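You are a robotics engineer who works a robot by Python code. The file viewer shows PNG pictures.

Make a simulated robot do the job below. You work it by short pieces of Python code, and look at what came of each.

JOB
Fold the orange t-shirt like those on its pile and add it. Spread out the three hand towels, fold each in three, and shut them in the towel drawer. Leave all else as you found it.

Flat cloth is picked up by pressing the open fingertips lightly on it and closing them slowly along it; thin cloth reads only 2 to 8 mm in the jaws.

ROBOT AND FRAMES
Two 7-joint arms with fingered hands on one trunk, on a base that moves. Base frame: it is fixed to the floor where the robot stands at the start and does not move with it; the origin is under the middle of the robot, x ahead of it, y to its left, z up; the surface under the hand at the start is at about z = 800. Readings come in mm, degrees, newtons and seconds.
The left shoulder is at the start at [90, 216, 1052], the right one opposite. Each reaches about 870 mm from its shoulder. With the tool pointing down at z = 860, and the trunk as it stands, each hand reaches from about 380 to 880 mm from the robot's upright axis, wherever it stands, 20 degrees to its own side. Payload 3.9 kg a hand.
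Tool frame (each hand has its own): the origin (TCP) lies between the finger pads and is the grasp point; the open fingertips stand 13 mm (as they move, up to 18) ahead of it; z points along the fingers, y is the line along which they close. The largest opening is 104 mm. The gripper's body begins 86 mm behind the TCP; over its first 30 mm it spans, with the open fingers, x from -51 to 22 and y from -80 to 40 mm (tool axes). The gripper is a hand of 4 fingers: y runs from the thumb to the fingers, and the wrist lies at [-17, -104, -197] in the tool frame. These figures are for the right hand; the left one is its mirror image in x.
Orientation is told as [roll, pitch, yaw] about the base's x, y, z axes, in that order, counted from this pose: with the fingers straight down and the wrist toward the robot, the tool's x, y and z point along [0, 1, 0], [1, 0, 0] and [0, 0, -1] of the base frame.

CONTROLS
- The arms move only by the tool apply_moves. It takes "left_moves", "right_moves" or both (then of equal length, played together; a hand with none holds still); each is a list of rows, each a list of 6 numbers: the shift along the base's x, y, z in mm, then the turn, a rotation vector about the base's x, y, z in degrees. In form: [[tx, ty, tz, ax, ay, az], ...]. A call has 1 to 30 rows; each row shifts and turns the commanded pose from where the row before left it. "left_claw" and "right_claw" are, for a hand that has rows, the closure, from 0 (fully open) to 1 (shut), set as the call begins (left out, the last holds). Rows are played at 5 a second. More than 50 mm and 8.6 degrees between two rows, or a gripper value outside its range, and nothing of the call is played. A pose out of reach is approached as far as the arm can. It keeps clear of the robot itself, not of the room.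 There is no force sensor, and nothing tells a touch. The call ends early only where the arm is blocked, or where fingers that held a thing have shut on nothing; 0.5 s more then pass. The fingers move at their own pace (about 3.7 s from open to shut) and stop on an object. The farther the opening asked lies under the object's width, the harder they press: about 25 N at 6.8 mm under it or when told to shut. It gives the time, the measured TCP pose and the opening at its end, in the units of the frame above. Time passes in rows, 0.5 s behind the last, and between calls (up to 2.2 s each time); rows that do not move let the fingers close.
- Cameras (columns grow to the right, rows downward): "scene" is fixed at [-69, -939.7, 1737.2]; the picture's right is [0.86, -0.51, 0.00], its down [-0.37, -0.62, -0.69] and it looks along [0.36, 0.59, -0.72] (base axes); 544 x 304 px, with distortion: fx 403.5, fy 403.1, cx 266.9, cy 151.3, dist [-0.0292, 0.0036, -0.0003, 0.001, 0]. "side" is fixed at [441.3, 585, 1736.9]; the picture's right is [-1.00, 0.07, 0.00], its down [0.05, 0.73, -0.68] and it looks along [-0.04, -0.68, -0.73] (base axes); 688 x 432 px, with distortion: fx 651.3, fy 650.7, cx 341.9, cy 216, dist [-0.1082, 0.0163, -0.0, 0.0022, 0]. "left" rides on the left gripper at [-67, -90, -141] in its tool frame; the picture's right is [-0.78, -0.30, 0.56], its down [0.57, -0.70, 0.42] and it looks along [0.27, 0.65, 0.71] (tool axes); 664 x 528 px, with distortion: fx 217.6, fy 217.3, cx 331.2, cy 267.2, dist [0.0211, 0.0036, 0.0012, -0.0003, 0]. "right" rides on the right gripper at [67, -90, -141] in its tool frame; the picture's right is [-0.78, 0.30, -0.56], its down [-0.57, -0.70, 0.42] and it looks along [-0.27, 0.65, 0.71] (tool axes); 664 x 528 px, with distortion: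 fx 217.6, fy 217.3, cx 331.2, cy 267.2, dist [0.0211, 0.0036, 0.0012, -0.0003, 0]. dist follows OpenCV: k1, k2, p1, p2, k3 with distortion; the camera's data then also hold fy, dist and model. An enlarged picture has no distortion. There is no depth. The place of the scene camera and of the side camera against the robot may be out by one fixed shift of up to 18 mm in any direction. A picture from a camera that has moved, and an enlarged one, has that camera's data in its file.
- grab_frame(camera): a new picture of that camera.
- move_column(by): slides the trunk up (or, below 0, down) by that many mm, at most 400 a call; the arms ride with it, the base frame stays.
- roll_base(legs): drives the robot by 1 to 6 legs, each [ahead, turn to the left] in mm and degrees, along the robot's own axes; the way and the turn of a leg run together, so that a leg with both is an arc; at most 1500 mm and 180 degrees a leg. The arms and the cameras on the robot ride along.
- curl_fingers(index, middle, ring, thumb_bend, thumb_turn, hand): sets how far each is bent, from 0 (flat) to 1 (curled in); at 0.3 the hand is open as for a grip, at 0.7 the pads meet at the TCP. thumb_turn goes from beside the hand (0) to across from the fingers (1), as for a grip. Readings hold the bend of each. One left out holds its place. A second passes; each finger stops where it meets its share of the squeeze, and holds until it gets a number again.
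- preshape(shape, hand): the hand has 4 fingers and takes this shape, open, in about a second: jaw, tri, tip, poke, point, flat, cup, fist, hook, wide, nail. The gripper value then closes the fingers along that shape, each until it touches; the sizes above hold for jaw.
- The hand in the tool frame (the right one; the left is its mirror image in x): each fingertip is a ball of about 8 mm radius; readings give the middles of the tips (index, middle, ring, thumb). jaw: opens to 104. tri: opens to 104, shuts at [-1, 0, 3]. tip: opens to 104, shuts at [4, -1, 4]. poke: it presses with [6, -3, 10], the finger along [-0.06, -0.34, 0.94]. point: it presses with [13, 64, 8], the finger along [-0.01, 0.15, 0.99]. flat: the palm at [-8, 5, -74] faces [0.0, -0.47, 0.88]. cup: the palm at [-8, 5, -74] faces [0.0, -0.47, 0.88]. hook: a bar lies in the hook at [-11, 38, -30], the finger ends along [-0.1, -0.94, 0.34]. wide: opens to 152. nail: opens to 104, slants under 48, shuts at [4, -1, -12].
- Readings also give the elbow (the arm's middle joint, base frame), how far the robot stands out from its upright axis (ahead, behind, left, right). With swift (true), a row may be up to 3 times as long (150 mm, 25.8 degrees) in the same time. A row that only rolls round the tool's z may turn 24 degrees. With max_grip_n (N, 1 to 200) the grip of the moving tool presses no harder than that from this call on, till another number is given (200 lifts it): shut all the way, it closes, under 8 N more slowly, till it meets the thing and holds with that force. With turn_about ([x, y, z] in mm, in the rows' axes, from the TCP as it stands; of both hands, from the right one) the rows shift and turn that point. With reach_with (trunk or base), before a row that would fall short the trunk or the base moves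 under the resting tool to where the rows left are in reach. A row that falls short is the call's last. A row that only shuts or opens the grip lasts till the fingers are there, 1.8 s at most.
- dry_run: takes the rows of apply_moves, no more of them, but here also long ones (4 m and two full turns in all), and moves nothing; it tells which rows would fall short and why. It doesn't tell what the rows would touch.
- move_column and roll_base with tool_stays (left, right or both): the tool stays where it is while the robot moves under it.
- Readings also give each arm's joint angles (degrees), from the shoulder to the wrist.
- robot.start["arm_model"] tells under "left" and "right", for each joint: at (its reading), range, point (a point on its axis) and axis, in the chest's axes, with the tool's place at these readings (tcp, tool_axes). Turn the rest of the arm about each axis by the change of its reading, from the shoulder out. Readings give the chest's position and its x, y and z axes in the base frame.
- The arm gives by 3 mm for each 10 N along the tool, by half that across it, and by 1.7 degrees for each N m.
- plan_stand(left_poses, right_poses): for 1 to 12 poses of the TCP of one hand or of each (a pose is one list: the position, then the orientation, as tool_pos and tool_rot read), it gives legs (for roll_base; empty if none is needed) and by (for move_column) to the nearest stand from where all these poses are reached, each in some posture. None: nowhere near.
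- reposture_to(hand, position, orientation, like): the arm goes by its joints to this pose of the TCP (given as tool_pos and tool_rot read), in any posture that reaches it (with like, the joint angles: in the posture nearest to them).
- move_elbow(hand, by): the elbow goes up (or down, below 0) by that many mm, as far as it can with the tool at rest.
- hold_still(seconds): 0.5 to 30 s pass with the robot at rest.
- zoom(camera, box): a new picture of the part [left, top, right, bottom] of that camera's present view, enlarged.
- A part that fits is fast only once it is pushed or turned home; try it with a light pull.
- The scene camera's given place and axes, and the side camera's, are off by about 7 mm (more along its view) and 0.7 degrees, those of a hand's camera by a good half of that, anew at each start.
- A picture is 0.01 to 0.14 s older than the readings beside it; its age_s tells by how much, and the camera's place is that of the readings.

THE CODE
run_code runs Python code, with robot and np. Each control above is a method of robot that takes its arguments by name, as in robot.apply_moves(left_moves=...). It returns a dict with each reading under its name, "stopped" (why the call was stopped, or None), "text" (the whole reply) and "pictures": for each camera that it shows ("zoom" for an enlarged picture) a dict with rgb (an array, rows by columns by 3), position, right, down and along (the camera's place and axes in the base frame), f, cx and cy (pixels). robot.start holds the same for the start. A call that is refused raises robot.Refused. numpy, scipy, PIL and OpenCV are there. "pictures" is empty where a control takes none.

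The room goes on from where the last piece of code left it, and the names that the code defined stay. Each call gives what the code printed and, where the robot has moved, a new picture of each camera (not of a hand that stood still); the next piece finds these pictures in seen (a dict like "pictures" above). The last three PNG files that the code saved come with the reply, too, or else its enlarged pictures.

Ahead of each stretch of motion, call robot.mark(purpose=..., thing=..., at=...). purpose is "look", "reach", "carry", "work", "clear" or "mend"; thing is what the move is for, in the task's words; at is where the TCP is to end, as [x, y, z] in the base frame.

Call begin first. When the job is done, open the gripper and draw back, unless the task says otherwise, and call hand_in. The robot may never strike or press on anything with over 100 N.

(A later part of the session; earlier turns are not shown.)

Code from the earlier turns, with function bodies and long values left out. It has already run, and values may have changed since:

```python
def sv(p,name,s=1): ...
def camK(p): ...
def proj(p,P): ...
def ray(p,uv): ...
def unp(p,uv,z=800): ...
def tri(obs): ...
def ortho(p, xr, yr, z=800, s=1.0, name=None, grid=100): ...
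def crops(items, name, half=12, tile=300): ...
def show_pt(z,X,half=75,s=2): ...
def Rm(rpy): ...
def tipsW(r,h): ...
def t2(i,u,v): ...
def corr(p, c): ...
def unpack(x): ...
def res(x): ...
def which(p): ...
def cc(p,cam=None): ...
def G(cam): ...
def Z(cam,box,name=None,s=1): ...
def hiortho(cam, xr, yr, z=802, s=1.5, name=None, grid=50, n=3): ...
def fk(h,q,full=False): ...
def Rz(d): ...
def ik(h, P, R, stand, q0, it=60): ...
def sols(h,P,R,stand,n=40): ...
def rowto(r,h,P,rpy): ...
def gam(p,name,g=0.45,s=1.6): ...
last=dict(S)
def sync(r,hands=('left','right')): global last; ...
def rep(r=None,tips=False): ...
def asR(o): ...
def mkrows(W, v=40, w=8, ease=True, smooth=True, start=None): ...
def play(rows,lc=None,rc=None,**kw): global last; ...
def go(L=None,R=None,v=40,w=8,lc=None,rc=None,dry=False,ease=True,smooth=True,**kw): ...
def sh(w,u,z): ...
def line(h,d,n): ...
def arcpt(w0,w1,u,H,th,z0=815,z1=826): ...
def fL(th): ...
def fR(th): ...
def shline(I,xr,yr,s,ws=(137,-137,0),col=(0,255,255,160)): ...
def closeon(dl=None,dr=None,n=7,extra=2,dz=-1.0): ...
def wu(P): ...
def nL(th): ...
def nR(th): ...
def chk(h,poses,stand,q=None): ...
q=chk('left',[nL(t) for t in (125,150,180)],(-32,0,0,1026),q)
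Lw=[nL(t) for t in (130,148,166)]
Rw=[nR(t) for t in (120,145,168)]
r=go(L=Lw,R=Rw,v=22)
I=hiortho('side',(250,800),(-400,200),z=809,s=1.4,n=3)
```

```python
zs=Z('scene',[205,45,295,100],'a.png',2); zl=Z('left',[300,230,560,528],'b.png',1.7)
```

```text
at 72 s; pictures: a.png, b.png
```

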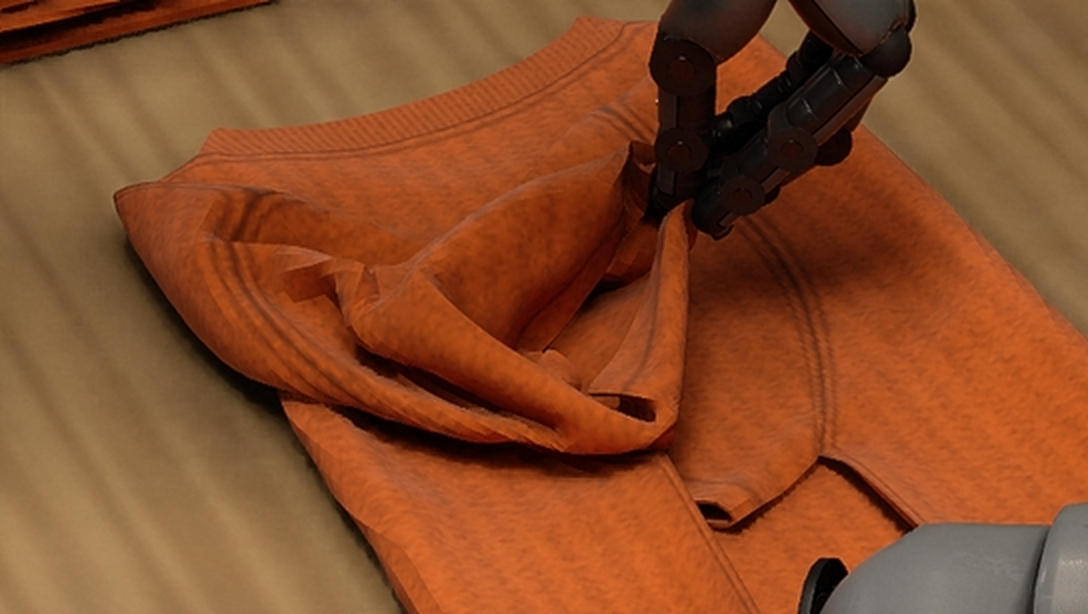

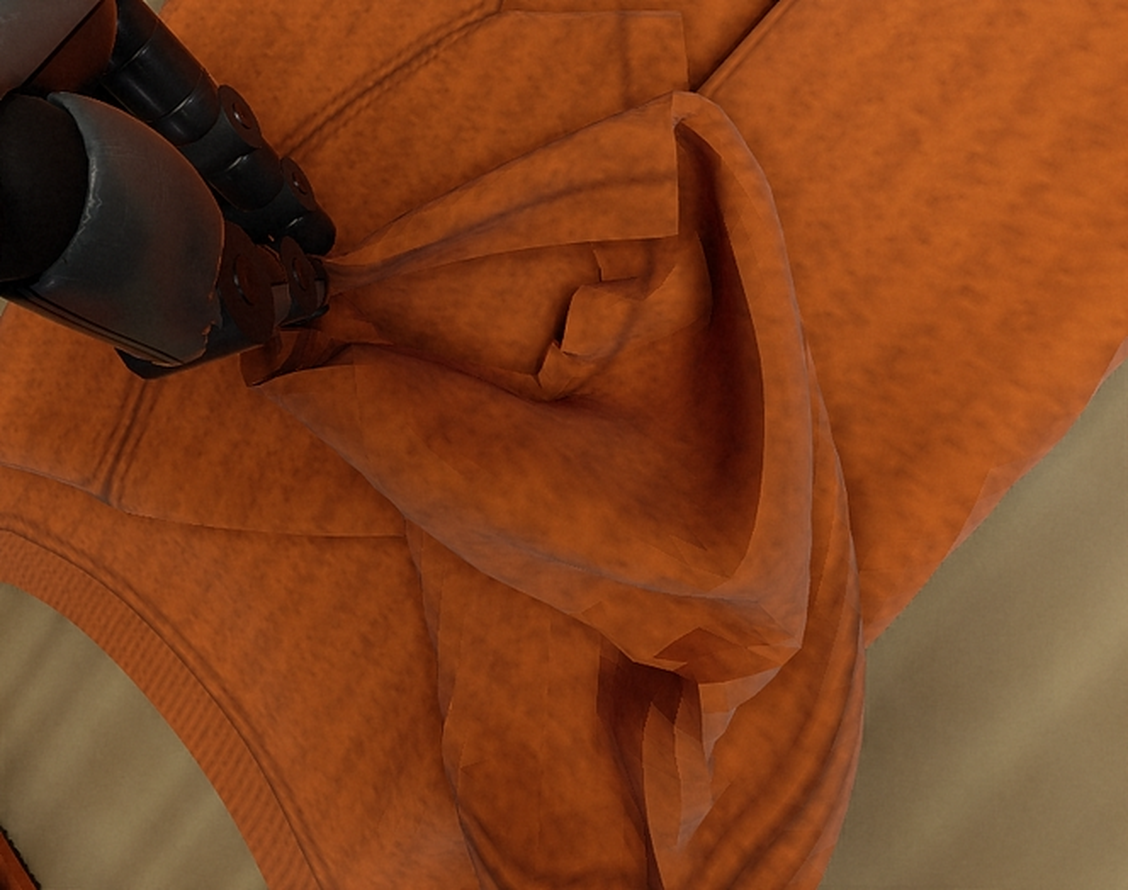

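```python
r=go(L=[(sh(30,499,835),Rz(-32)@Rm([0,25,0]))],R=[(sh(-65,29,822),Rz(-3)@Rm([0,27,0]))],v=12); rep()
robot.mark(purpose='clear',thing='orange t-shirt, near side',at=[float(a) for a in sh(60,490,885)])
r=go(L=[(sh(36,495,845),None),(sh(55,484,852),Rz(-32)@Rm([0,15,0])),(sh(60,490,895),Rz(-25)@Rm([0,5,0]))],
     R=[(sh(-58,29,831),None),(sh(-35,29,832),Rz(-3)@Rm([0,14,0])),(sh(10,29,850),Rz(-3)@Rm([0,3,0]))],v=12,w=4,lc=0.65,rc=0.65); rep()
zs=Z('scene',[205,45,295,100],'a.png',2); zl=Z('left',[300,200,560,498],'b.png',1.7)
I=hiortho('side',(250,800),(-400,200),z=809,s=1.4,n=3); shline(I,(250,800),(-400,200),1.4).save('c.png')
```

```text
t 73.2 stopped None base [-89.2, 0.1, 0.1] chest [-89.8, -0.3, 1025.6]
  left [601.9, 187.6, 834.2] [0.0, 24.9, -32.0] gap 0.0 q [74, 40, -54, 62, 76, -87, 2] el [270, 321, 1010]
  right [481.5, -276.5, 821.5] [-0.2, 27.0, -3.3] gap 0.0 q [52, 68, -44, 103, 76, -90, 45] el [167, -454, 997]
t 75.7 stopped None base [-89.2, 0.1, 0.1] chest [-89.8, -0.2, 1026.1]
  left [631.7, 177.7, 894.5] [0.0, 5.3, -24.9] gap 34.2 q [70, 49, -48, 78, 72, -74, 14] el [248, 366, 1012]
  right [556.3, -280.8, 850.0] [-0.2, 3.1, -3.2] gap 36.8 q [50, 70, -44, 106, 58, -72, 49] el [157, -460, 996]
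at 76 s; pictures: scene, right, left, side, a.png, b.png, c.png
```

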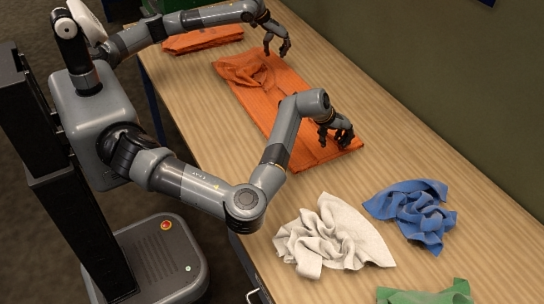

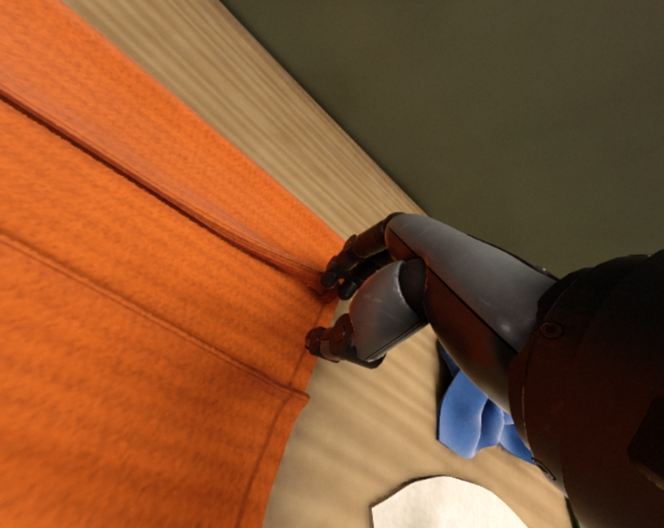

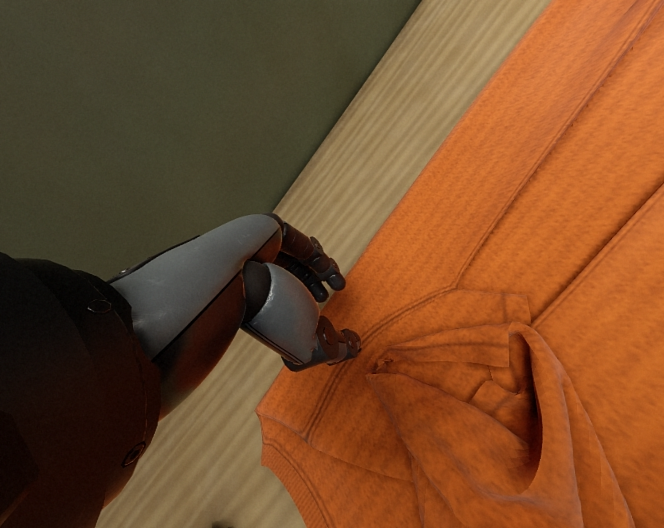

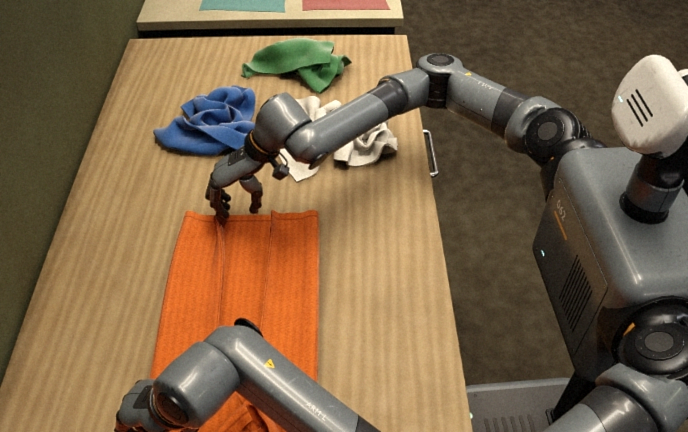

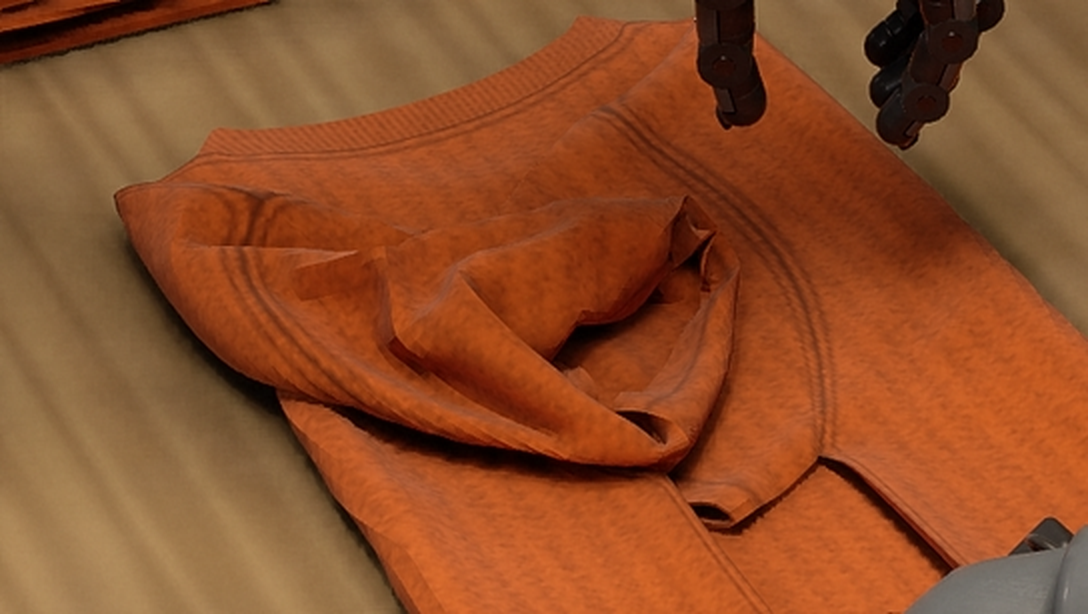

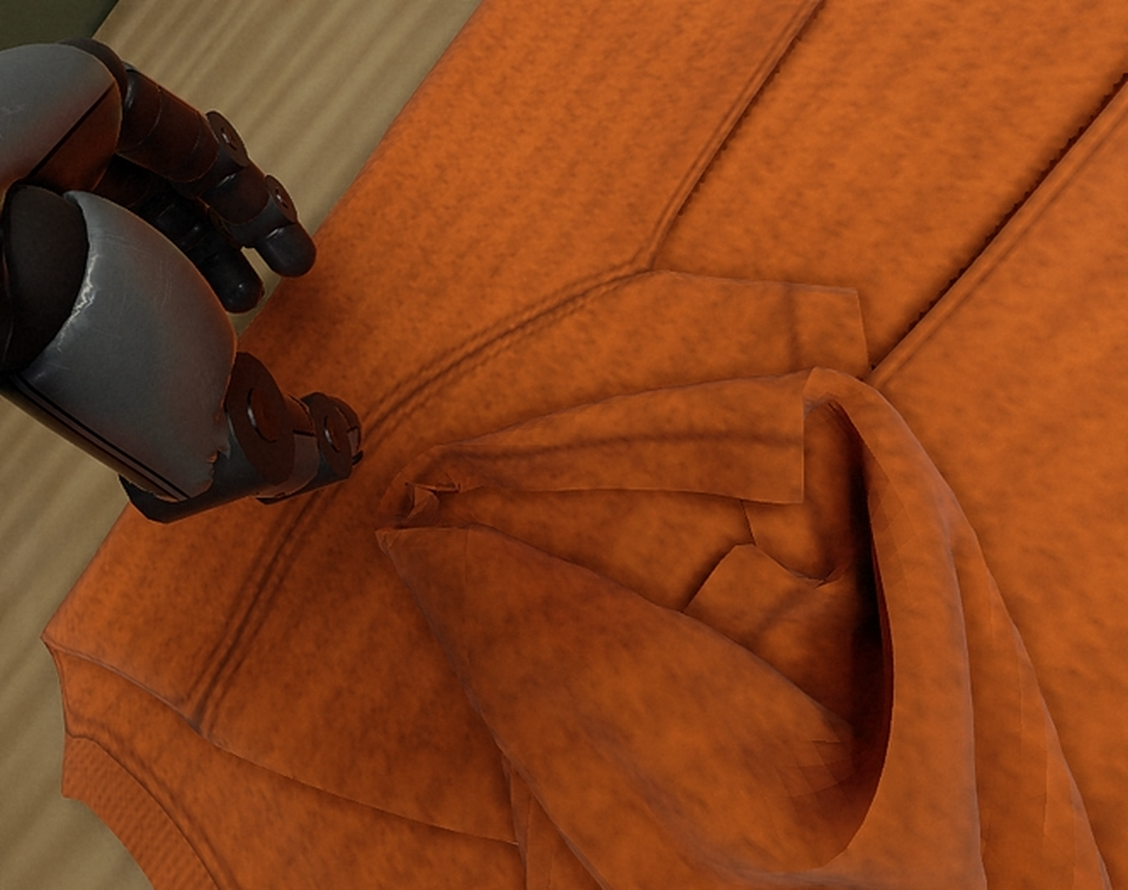

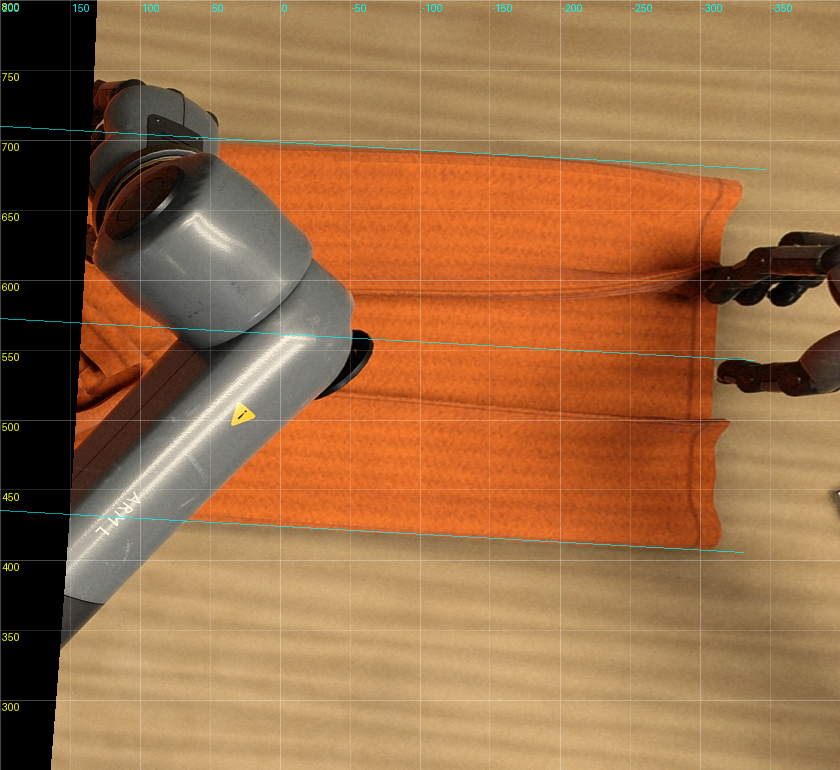

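```python
for nm,a,b in [('tip',(685,197),(378,533)),('lipcorner',(617,412),(803,502)),('wallend',(690,445),(815,370)),('peak',(462,268),(830,875)),('inflap',(580,368),(745,545)),('edge',(582,325),(685,612))]:
    print(nm,tri([(zs,np.array(a)/2),(zl,np.array(b)/1.7)]))
zl2=Z('left',[340,300,620,528],'b.png',1.7)
zr=Z('right',[0,0,200,160],'c.png',1.2)
Lp=G('left')
I=ortho(Lp,(400,750),(50,420),z=822,s=2.5,grid=50,name='a.png')
```

```text
tip (array([601.2, 211.9, 843.5]), [1.5, 1.5])
lipcorner (array([528.5, 136.2, 827.4]), [2.6, 2.6])
wallend (array([540.1, 106.7, 828. ]), [2.1, 2.1])
peak (array([500.3, 189.7, 864.2]), [2.6, 2.6])
inflap (array([529.5, 154.6, 833.5]), [1.4, 1.4])
edge (array([535.6, 173.1, 837.8]), [3.2, 3.2])
at 76 s; pictures: b.png, c.png, a.png
```

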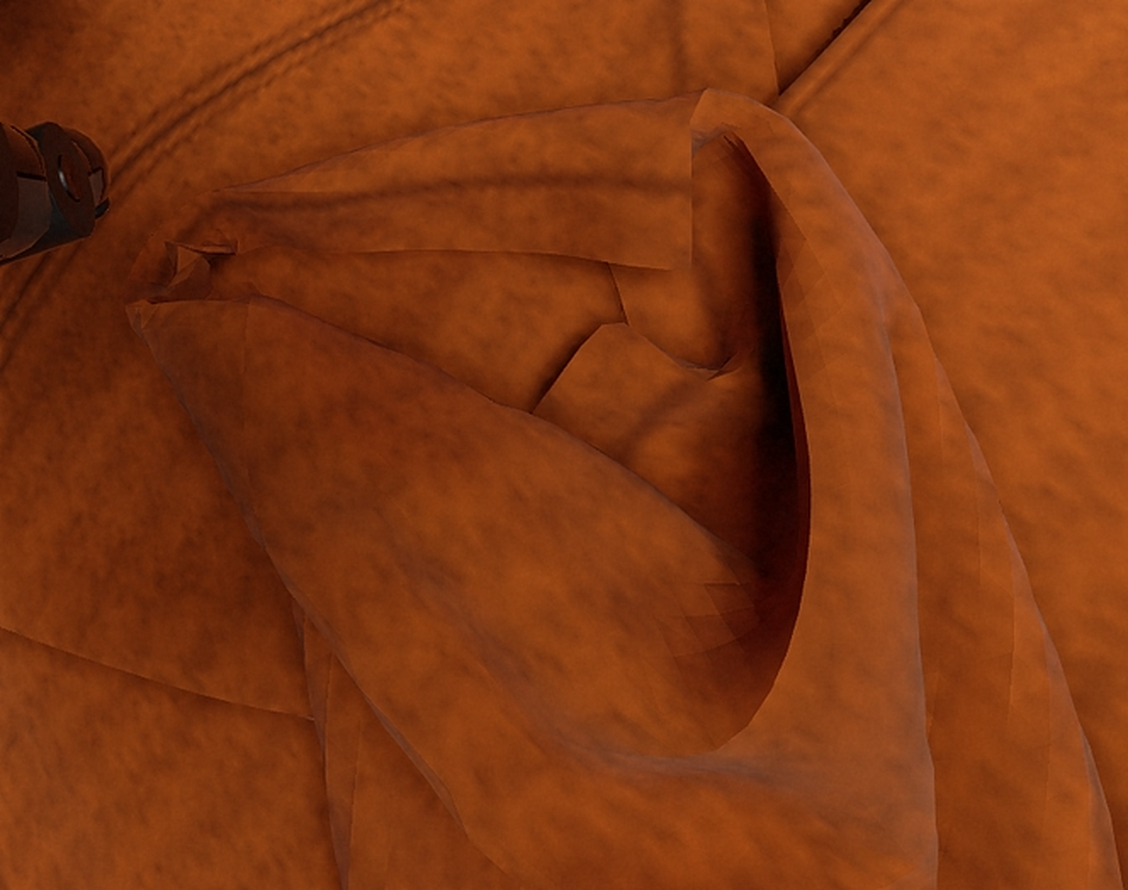

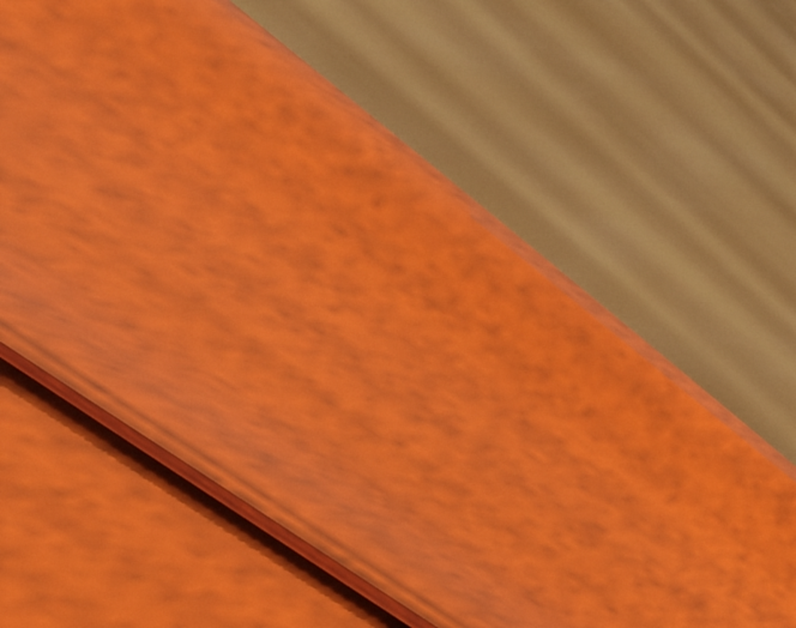

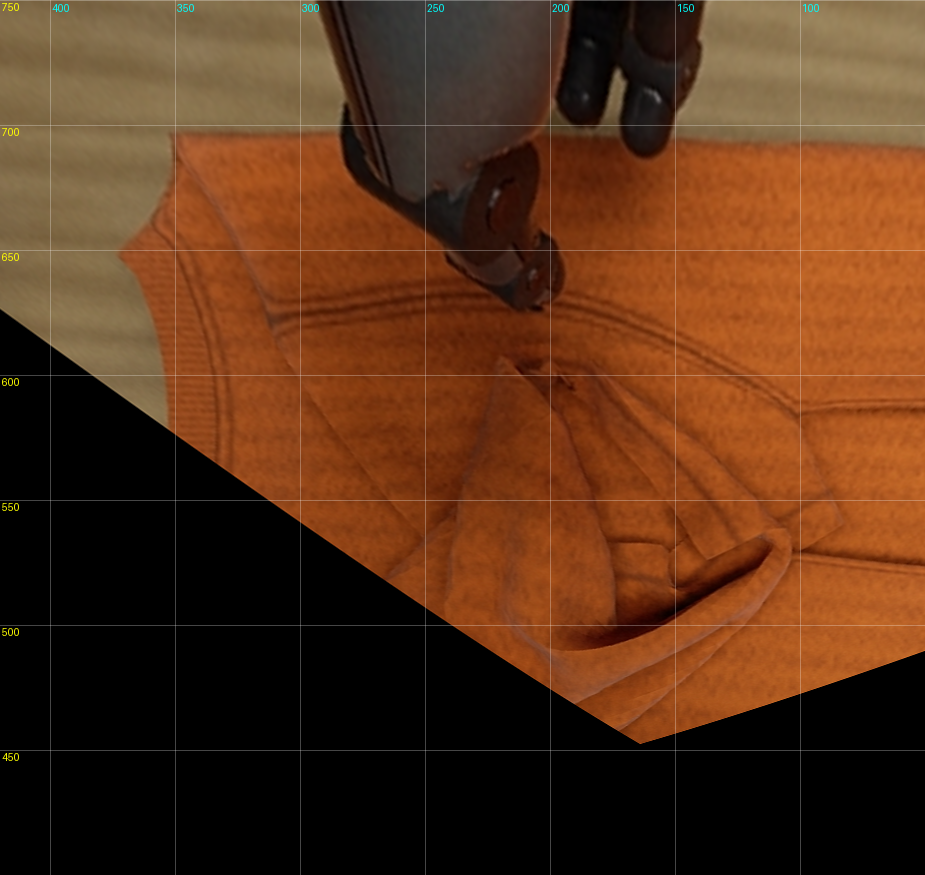

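```python
robot.mark(purpose='mend',thing='orange t-shirt: bunched near sleeve',at=[600,217,830])
o=Rz(-10)@Rm([0,0,0])
r=go(L=[((604,214,868),o),((600,217,830),o)],v=18); rep(tips=True)
zs=Z('scene',[205,45,295,100],'a.png',2); zl=Z('left',[270,220,500,460],'b.png',1.5)
```

```text
t 77.7 stopped None base [-89.2, 0.1, -0.0] chest [-89.9, -0.3, 1024.8]
  left [600.5, 217.3, 829.7] [-0.1, 0.0, -9.9] gap 34.2 q [56, 59, -49, 96, 57, -65, 38] el [197, 423, 977]
     bend [0.56, 0.56, 0.56, 0.57, 1.0] tips [[-9.5, 26.1, 4.6], [11.4, 26.2, 4.2], [32.0, 26.2, 0.2], [-0.5, -26.7, 3.3]] cmd [600. 217. 830.]
  right [556.2, -280.3, 850.0] [-0.2, 3.0, -3.2] gap 36.8 q [50, 70, -44, 106, 58, -73, 49] el [157, -460, 995]
     bend [0.56, 0.56, 0.56, 0.56, 1.0] tips [[8.3, 26.1, 3.9], [-11.0, 25.6, 3.1], [-32.5, 26.3, 1.7], [0.3, -27.2, 2.8]] cmd [ 555.6 -280.6  850. ]
at 78 s; pictures: scene, left, side, a.png, b.png
```

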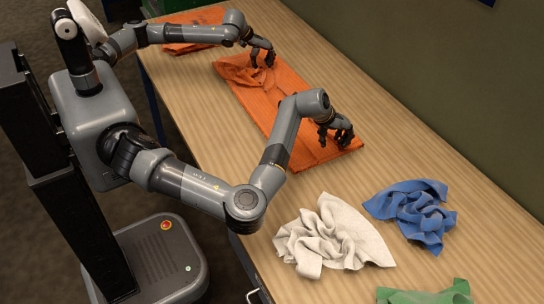

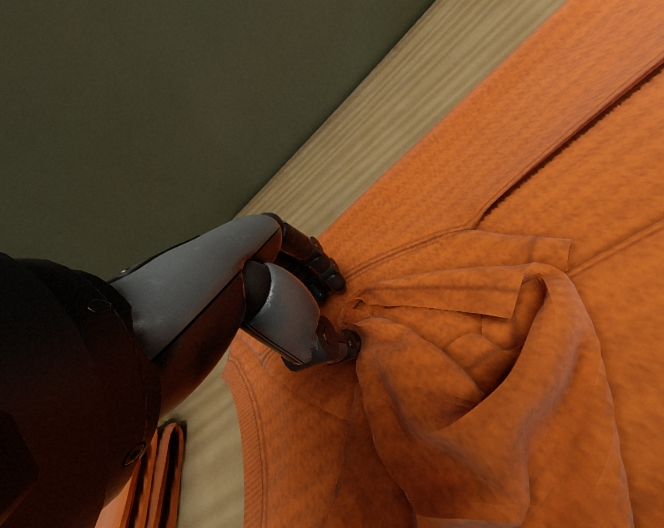

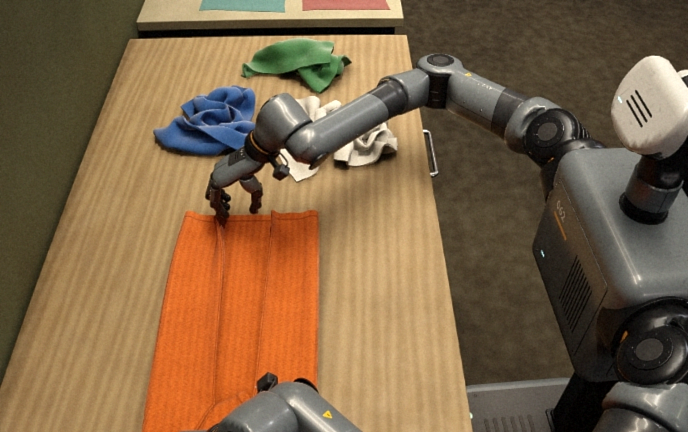

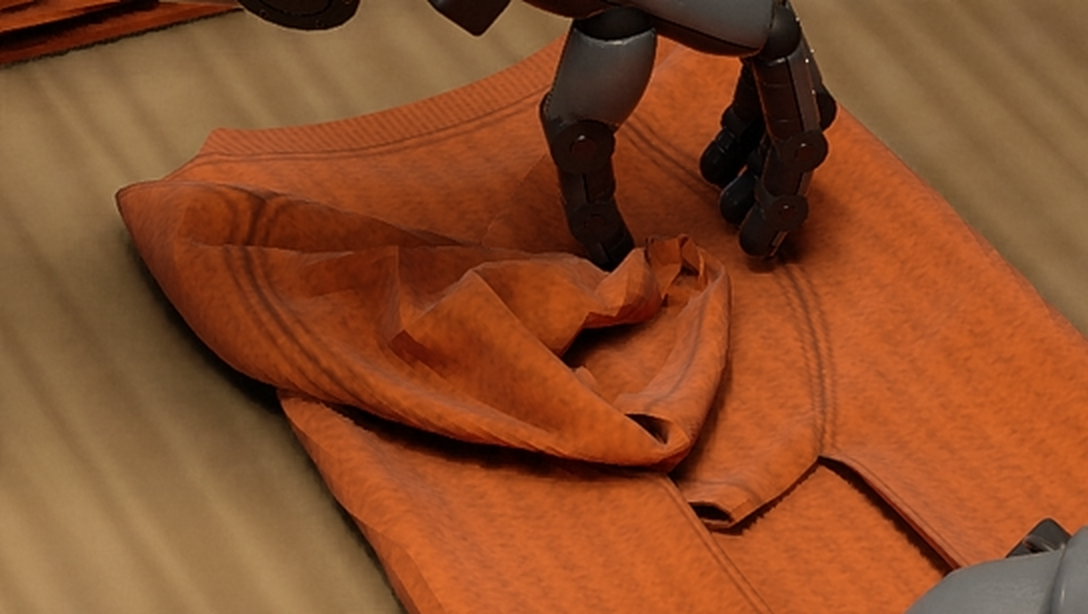

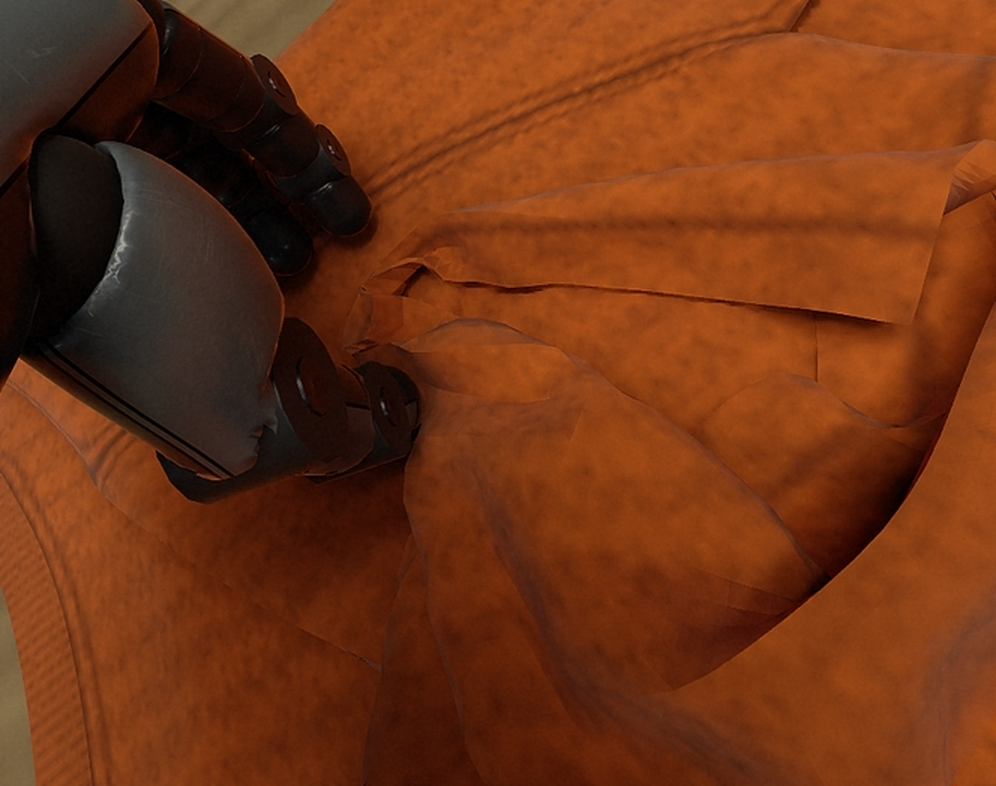

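```python
r=closeon(-8,None,n=5,extra=2,dz=0); rep(tips=True)
r=go(L=[((605,213,850),None),((635,198,850),Rz(-20)@Rm([0,12,0]))],v=14); rep()
zs=Z('scene',[205,45,295,100],'a.png',2); zl=Z('left',[290,220,570,500],'b.png',1.5)
```

```text
t 79.5 stopped None base [-89.2, 0.1, 0.1] chest [-89.9, -0.3, 1024.8]
  left [592.8, 218.5, 829.8] [-0.1, 0.0, -9.9] gap 0.0 q [55, 60, -49, 98, 57, -65, 38] el [191, 428, 977]
     bend [0.68, 0.72, 0.72, 0.7, 1.0] tips [[-7.0, 4.2, 5.1], [11.5, 0.6, 2.4], [30.1, 0.5, -0.3], [1.2, -9.5, 3.8]] cmd [592.1 218.4 830. ]
  right [556.2, -280.3, 849.9] [-0.2, 3.0, -3.2] gap 36.8 q [50, 70, -44, 106, 58, -73, 49] el [157, -460, 995]
     bend [0.56, 0.56, 0.56, 0.56, 1.0] tips [[8.3, 26.1, 3.9], [-11.0, 25.6, 3.1], [-32.5, 26.3, 1.7], [0.3, -27.2, 2.8]] cmd [ 555.6 -280.6  850. ]
t 81.2 stopped None base [-89.2, 0.1, -0.0] chest [-89.9, -0.3, 1024.8]
  left [635.4, 198.0, 849.8] [0.0, 12.0, -20.1] gap 0.0 q [71, 45, -52, 70, 72, -76, 15] el [256, 351, 1005]
  right [556.1, -280.4, 849.9] [-0.2, 3.0, -3.2] gap 36.8 q [50, 70, -44, 106, 58, -73, 49] el [157, -460, 995]
at 81 s; pictures: scene, left, side, a.png, b.png
```

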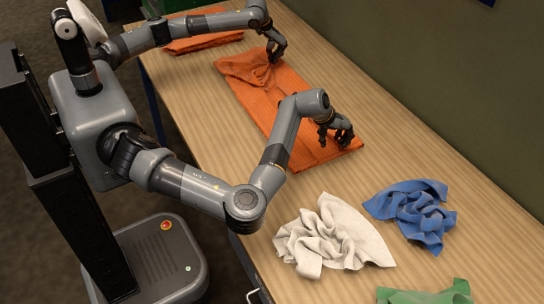

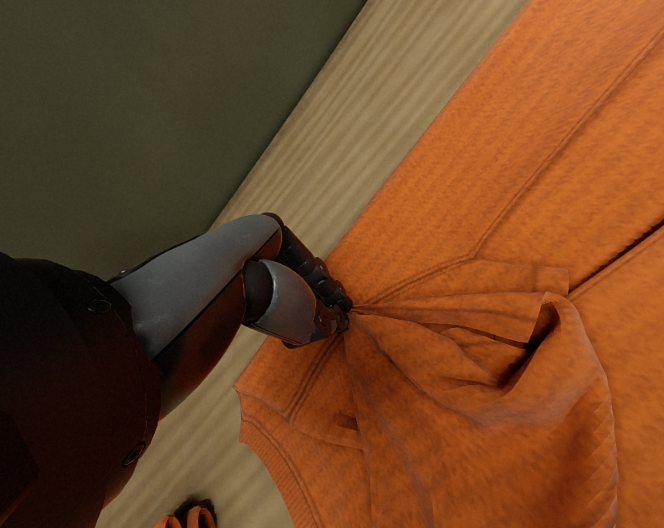

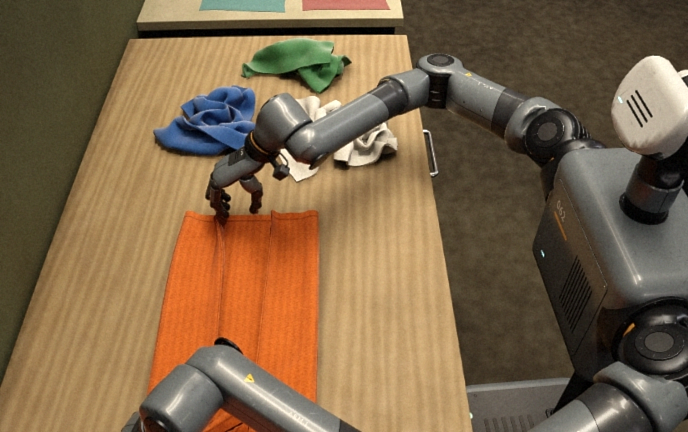

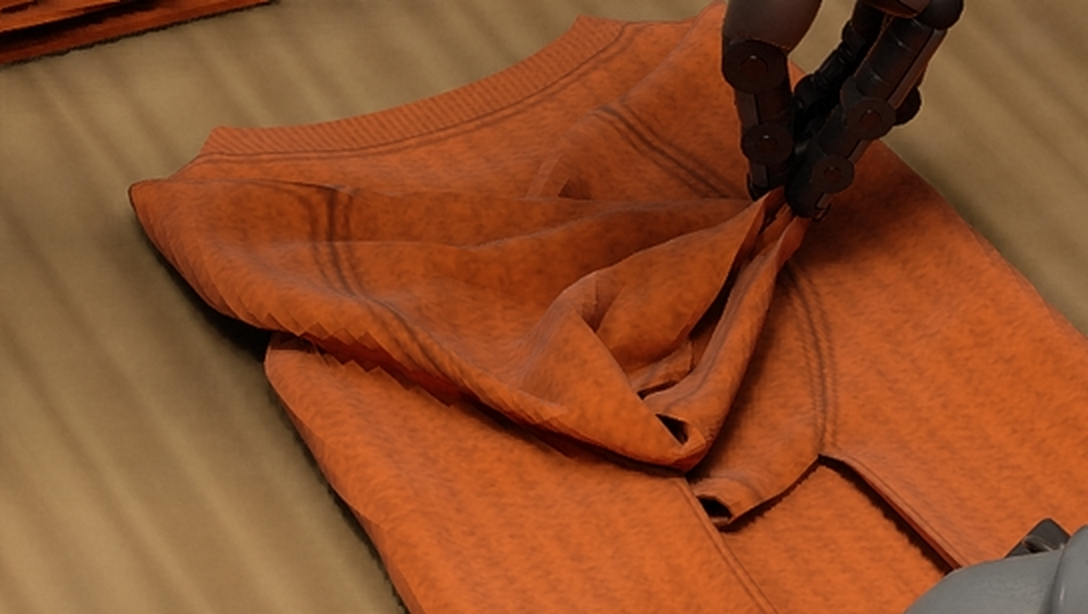

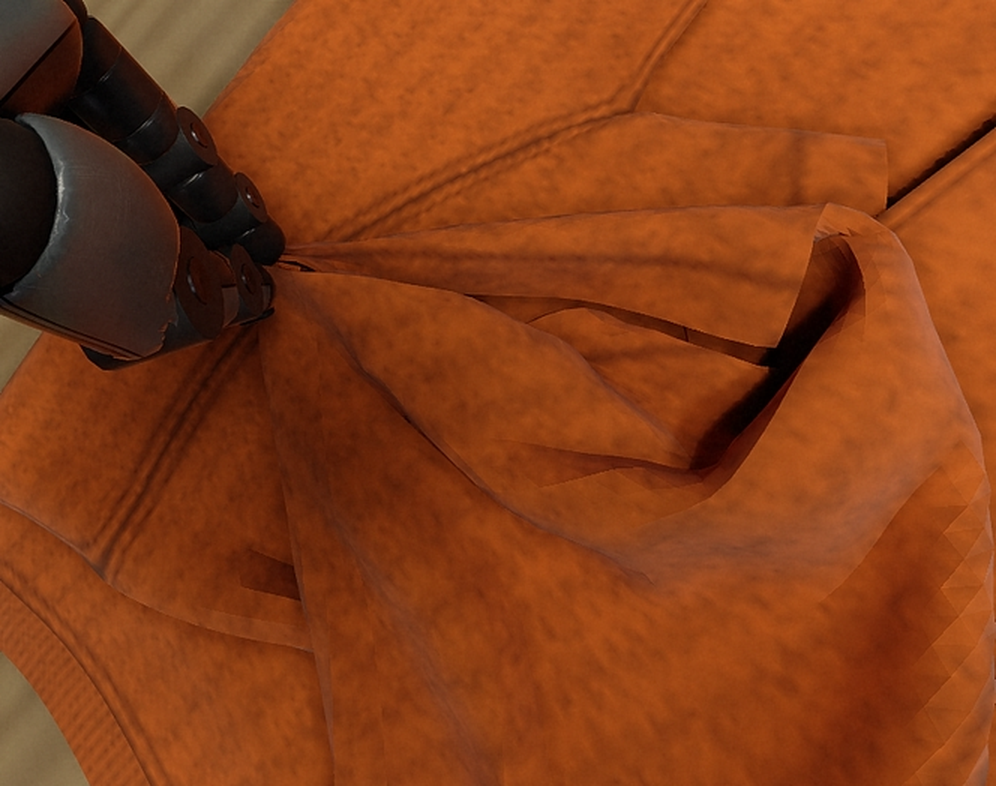

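```python
r=go(L=[((640,196,829),Rz(-22)@Rm([0,18,0]))],v=12)
r=go(L=[((648,193,838),None),((662,187,845),Rz(-20)@Rm([0,10,0])),((640,170,885),Rz(-10)@Rm([0,0,0]))],v=14,w=5,lc=0.65); rep()
zs=Z('scene',[205,45,295,100],'a.png',2); zl=Z('left',[290,220,570,500],'b.png',1.5)
```

```text
t 84.5 stopped None base [-89.2, 0.1, 0.1] chest [-89.6, -0.4, 1025.9]
  left [640.6, 170.4, 884.1] [0.1, 0.2, -9.8] gap 35.8 q [68, 50, -52, 84, 59, -70, 36] el [242, 374, 1003]
  right [556.3, -280.4, 849.7] [-0.2, 3.0, -3.2] gap 36.8 q [50, 70, -44, 106, 58, -72, 49] el [157, -460, 996]
at 84 s; pictures: scene, left, side, a.png, b.png
```

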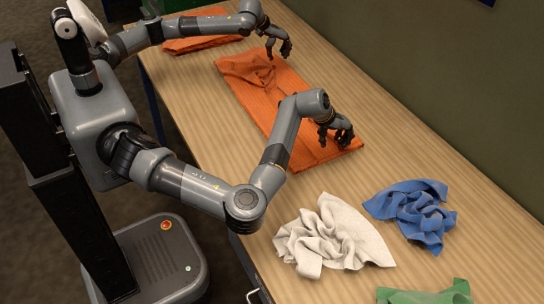

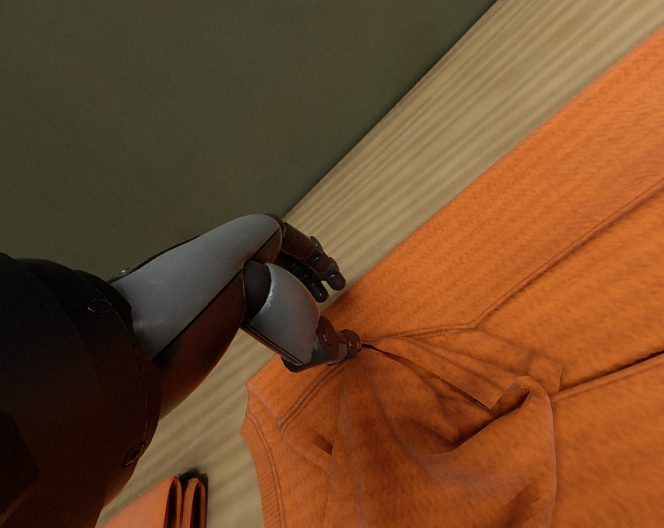

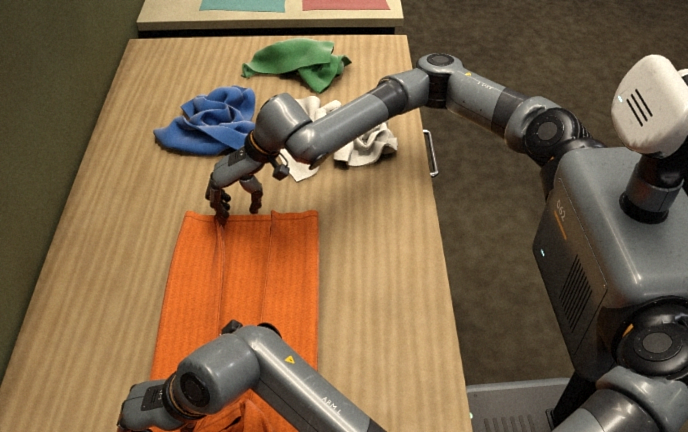

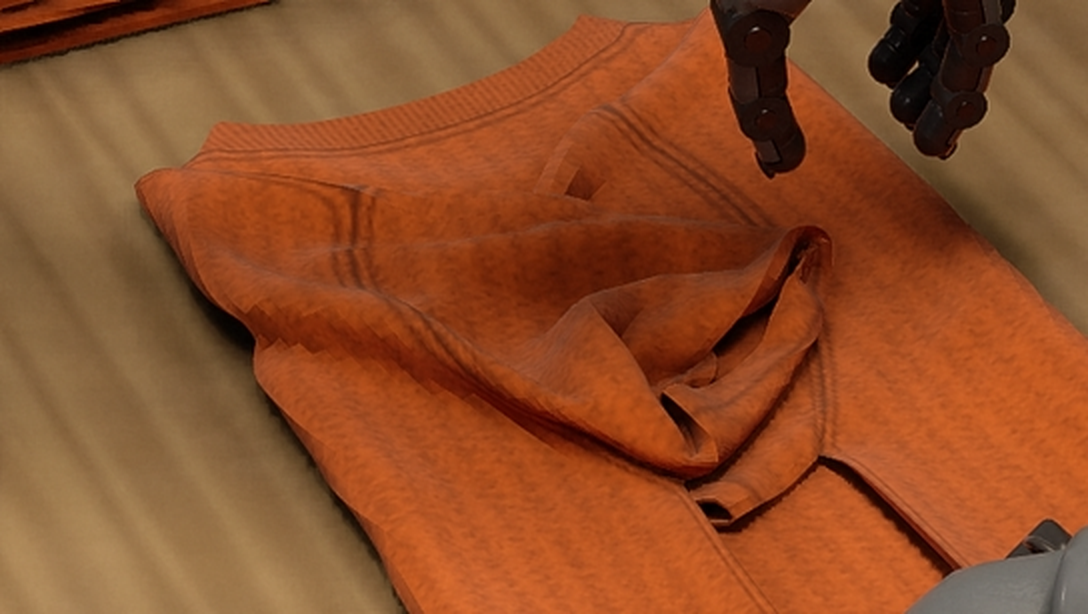

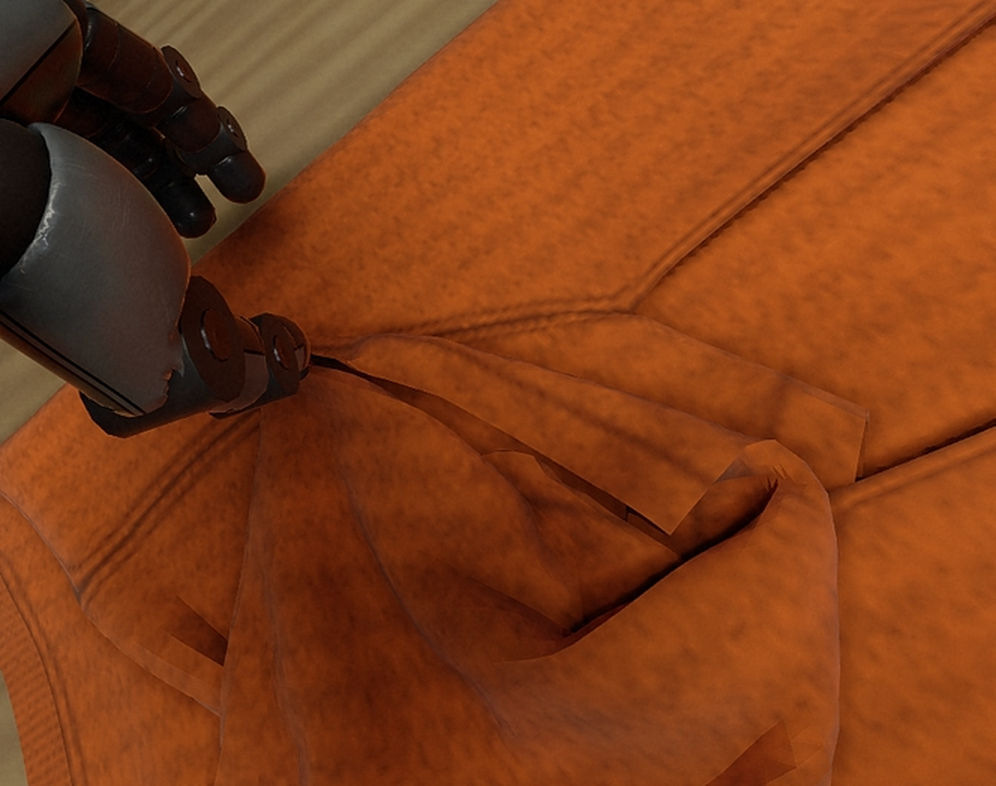

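```python
d=np.array([0.83,-0.56,0]); Rb=Rz(-34)@Rm([0,8,0]); tipm=Rb@np.array([11,26,4.3])
f0=np.array([492,196,824.])-tipm
robot.mark(purpose='mend',thing='orange t-shirt: smooth the near sleeve',at=[float(a) for a in f0+165*d])
Lw=[(f0+[50,-12,58],Rb),(f0+[0,0,35],Rb),(f0+5*d,Rb)]
go(L=Lw,v=30,dry=True)
r=go(L=Lw,v=28); rep()
r=go(L=[(f0+80*d,Rb),(f0+150*d,Rb),(f0+175*d+[0,0,25],Rb)],v=14); rep()
zs=Z('scene',[205,45,295,100],'a.png',2); zl=Z('left',[290,220,570,500],'b.png',1.5)
```

```text
9 rows: every row is in reach
left fingertips at the last pose, as now bent (base frame): [[486.0, 177.0, 824.0], [497.0, 193.0, 824.0], [509.0, 211.0, 828.0], [447.0, 214.0, 832.0]]
t 86.8 stopped None base [-89.2, 0.1, -0.0] chest [-90.2, -0.4, 1029.6]
  left [469.3, 198.7, 831.5] [0.1, 8.1, -33.8] gap 35.8 q [47, 73, -42, 119, 75, -68, 21] el [140, 470, 1001]
  right [555.9, -280.3, 850.1] [-0.2, 3.0, -3.2] gap 36.8 q [50, 70, -44, 106, 58, -72, 49] el [157, -460, 998]
t 89.8 stopped None base [-89.2, 0.1, -0.0] chest [-89.8, -0.7, 1029.6]
  left [611.2, 103.6, 856.2] [-0.2, 8.2, -33.8] gap 35.8 q [70, 42, -52, 79, 71, -73, 12] el [261, 337, 998]
  right [556.2, -280.6, 849.7] [-0.2, 3.0, -3.2] gap 36.8 q [50, 70, -44, 106, 58, -72, 49] el [157, -460, 998]
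at 90 s; pictures: scene, left, side, a.png, b.png
```

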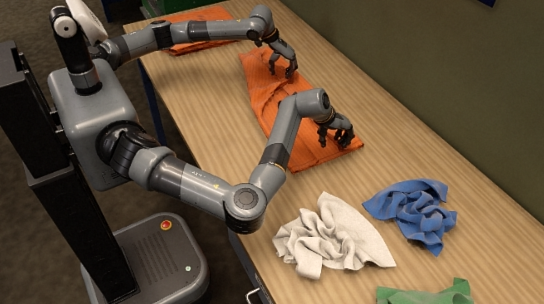

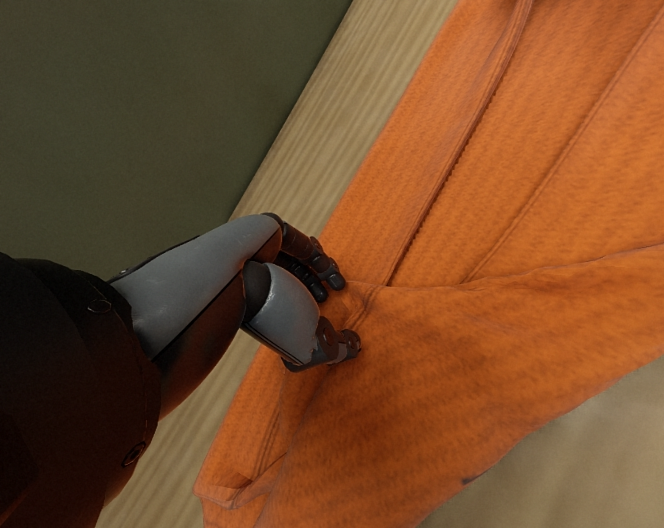

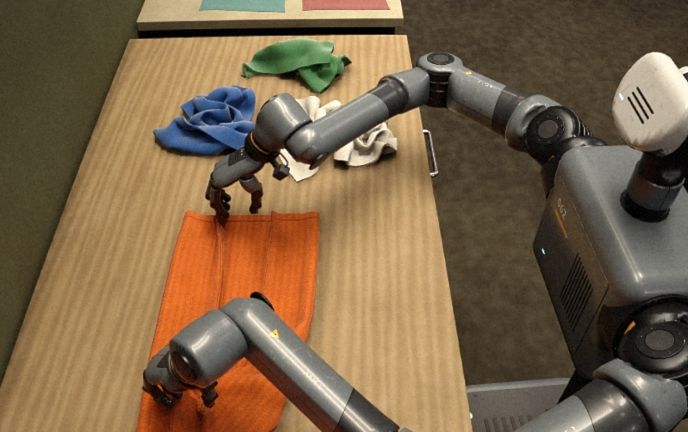

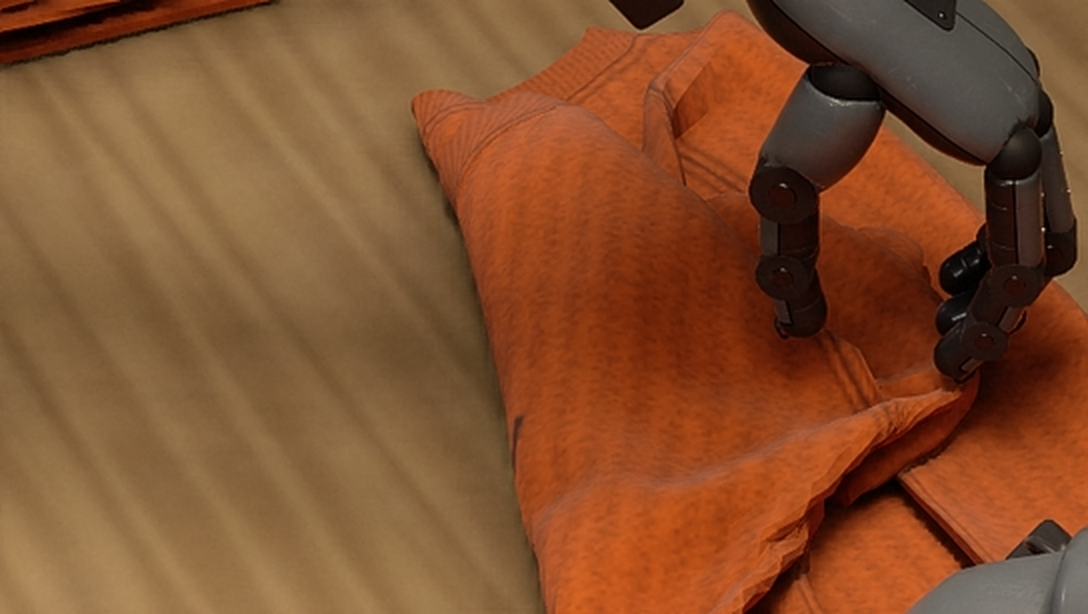

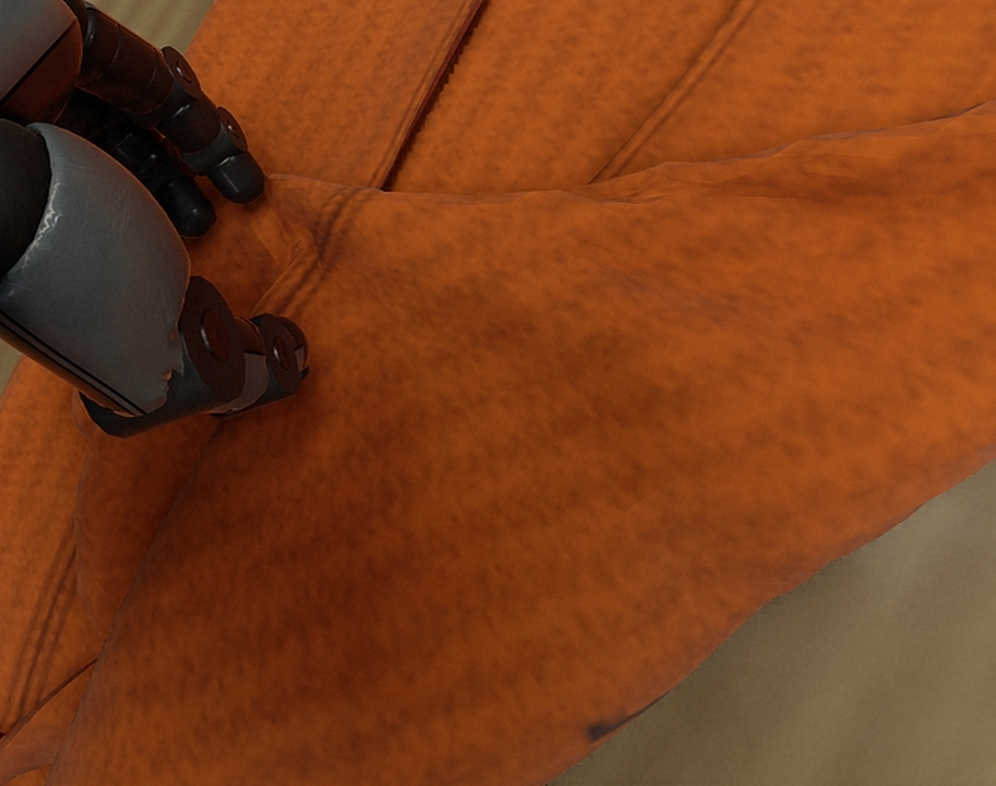

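```python
I=hiortho('scene',(250,850),(-400,500),z=812,s=1.5,n=4); shline(I,(250,850),(-400,500),1.5).save('a.png')
zs=Z('scene',[225,35,335,135],'b.png',2)
Lp=G('left')
I=ortho(Lp,(350,800),(-330,420),z=815,s=1.8,grid=50); shline(I,(350,800),(-330,420),1.8).save('c.png')
```

```text
at 90 s; pictures: a.png, b.png, c.png
```

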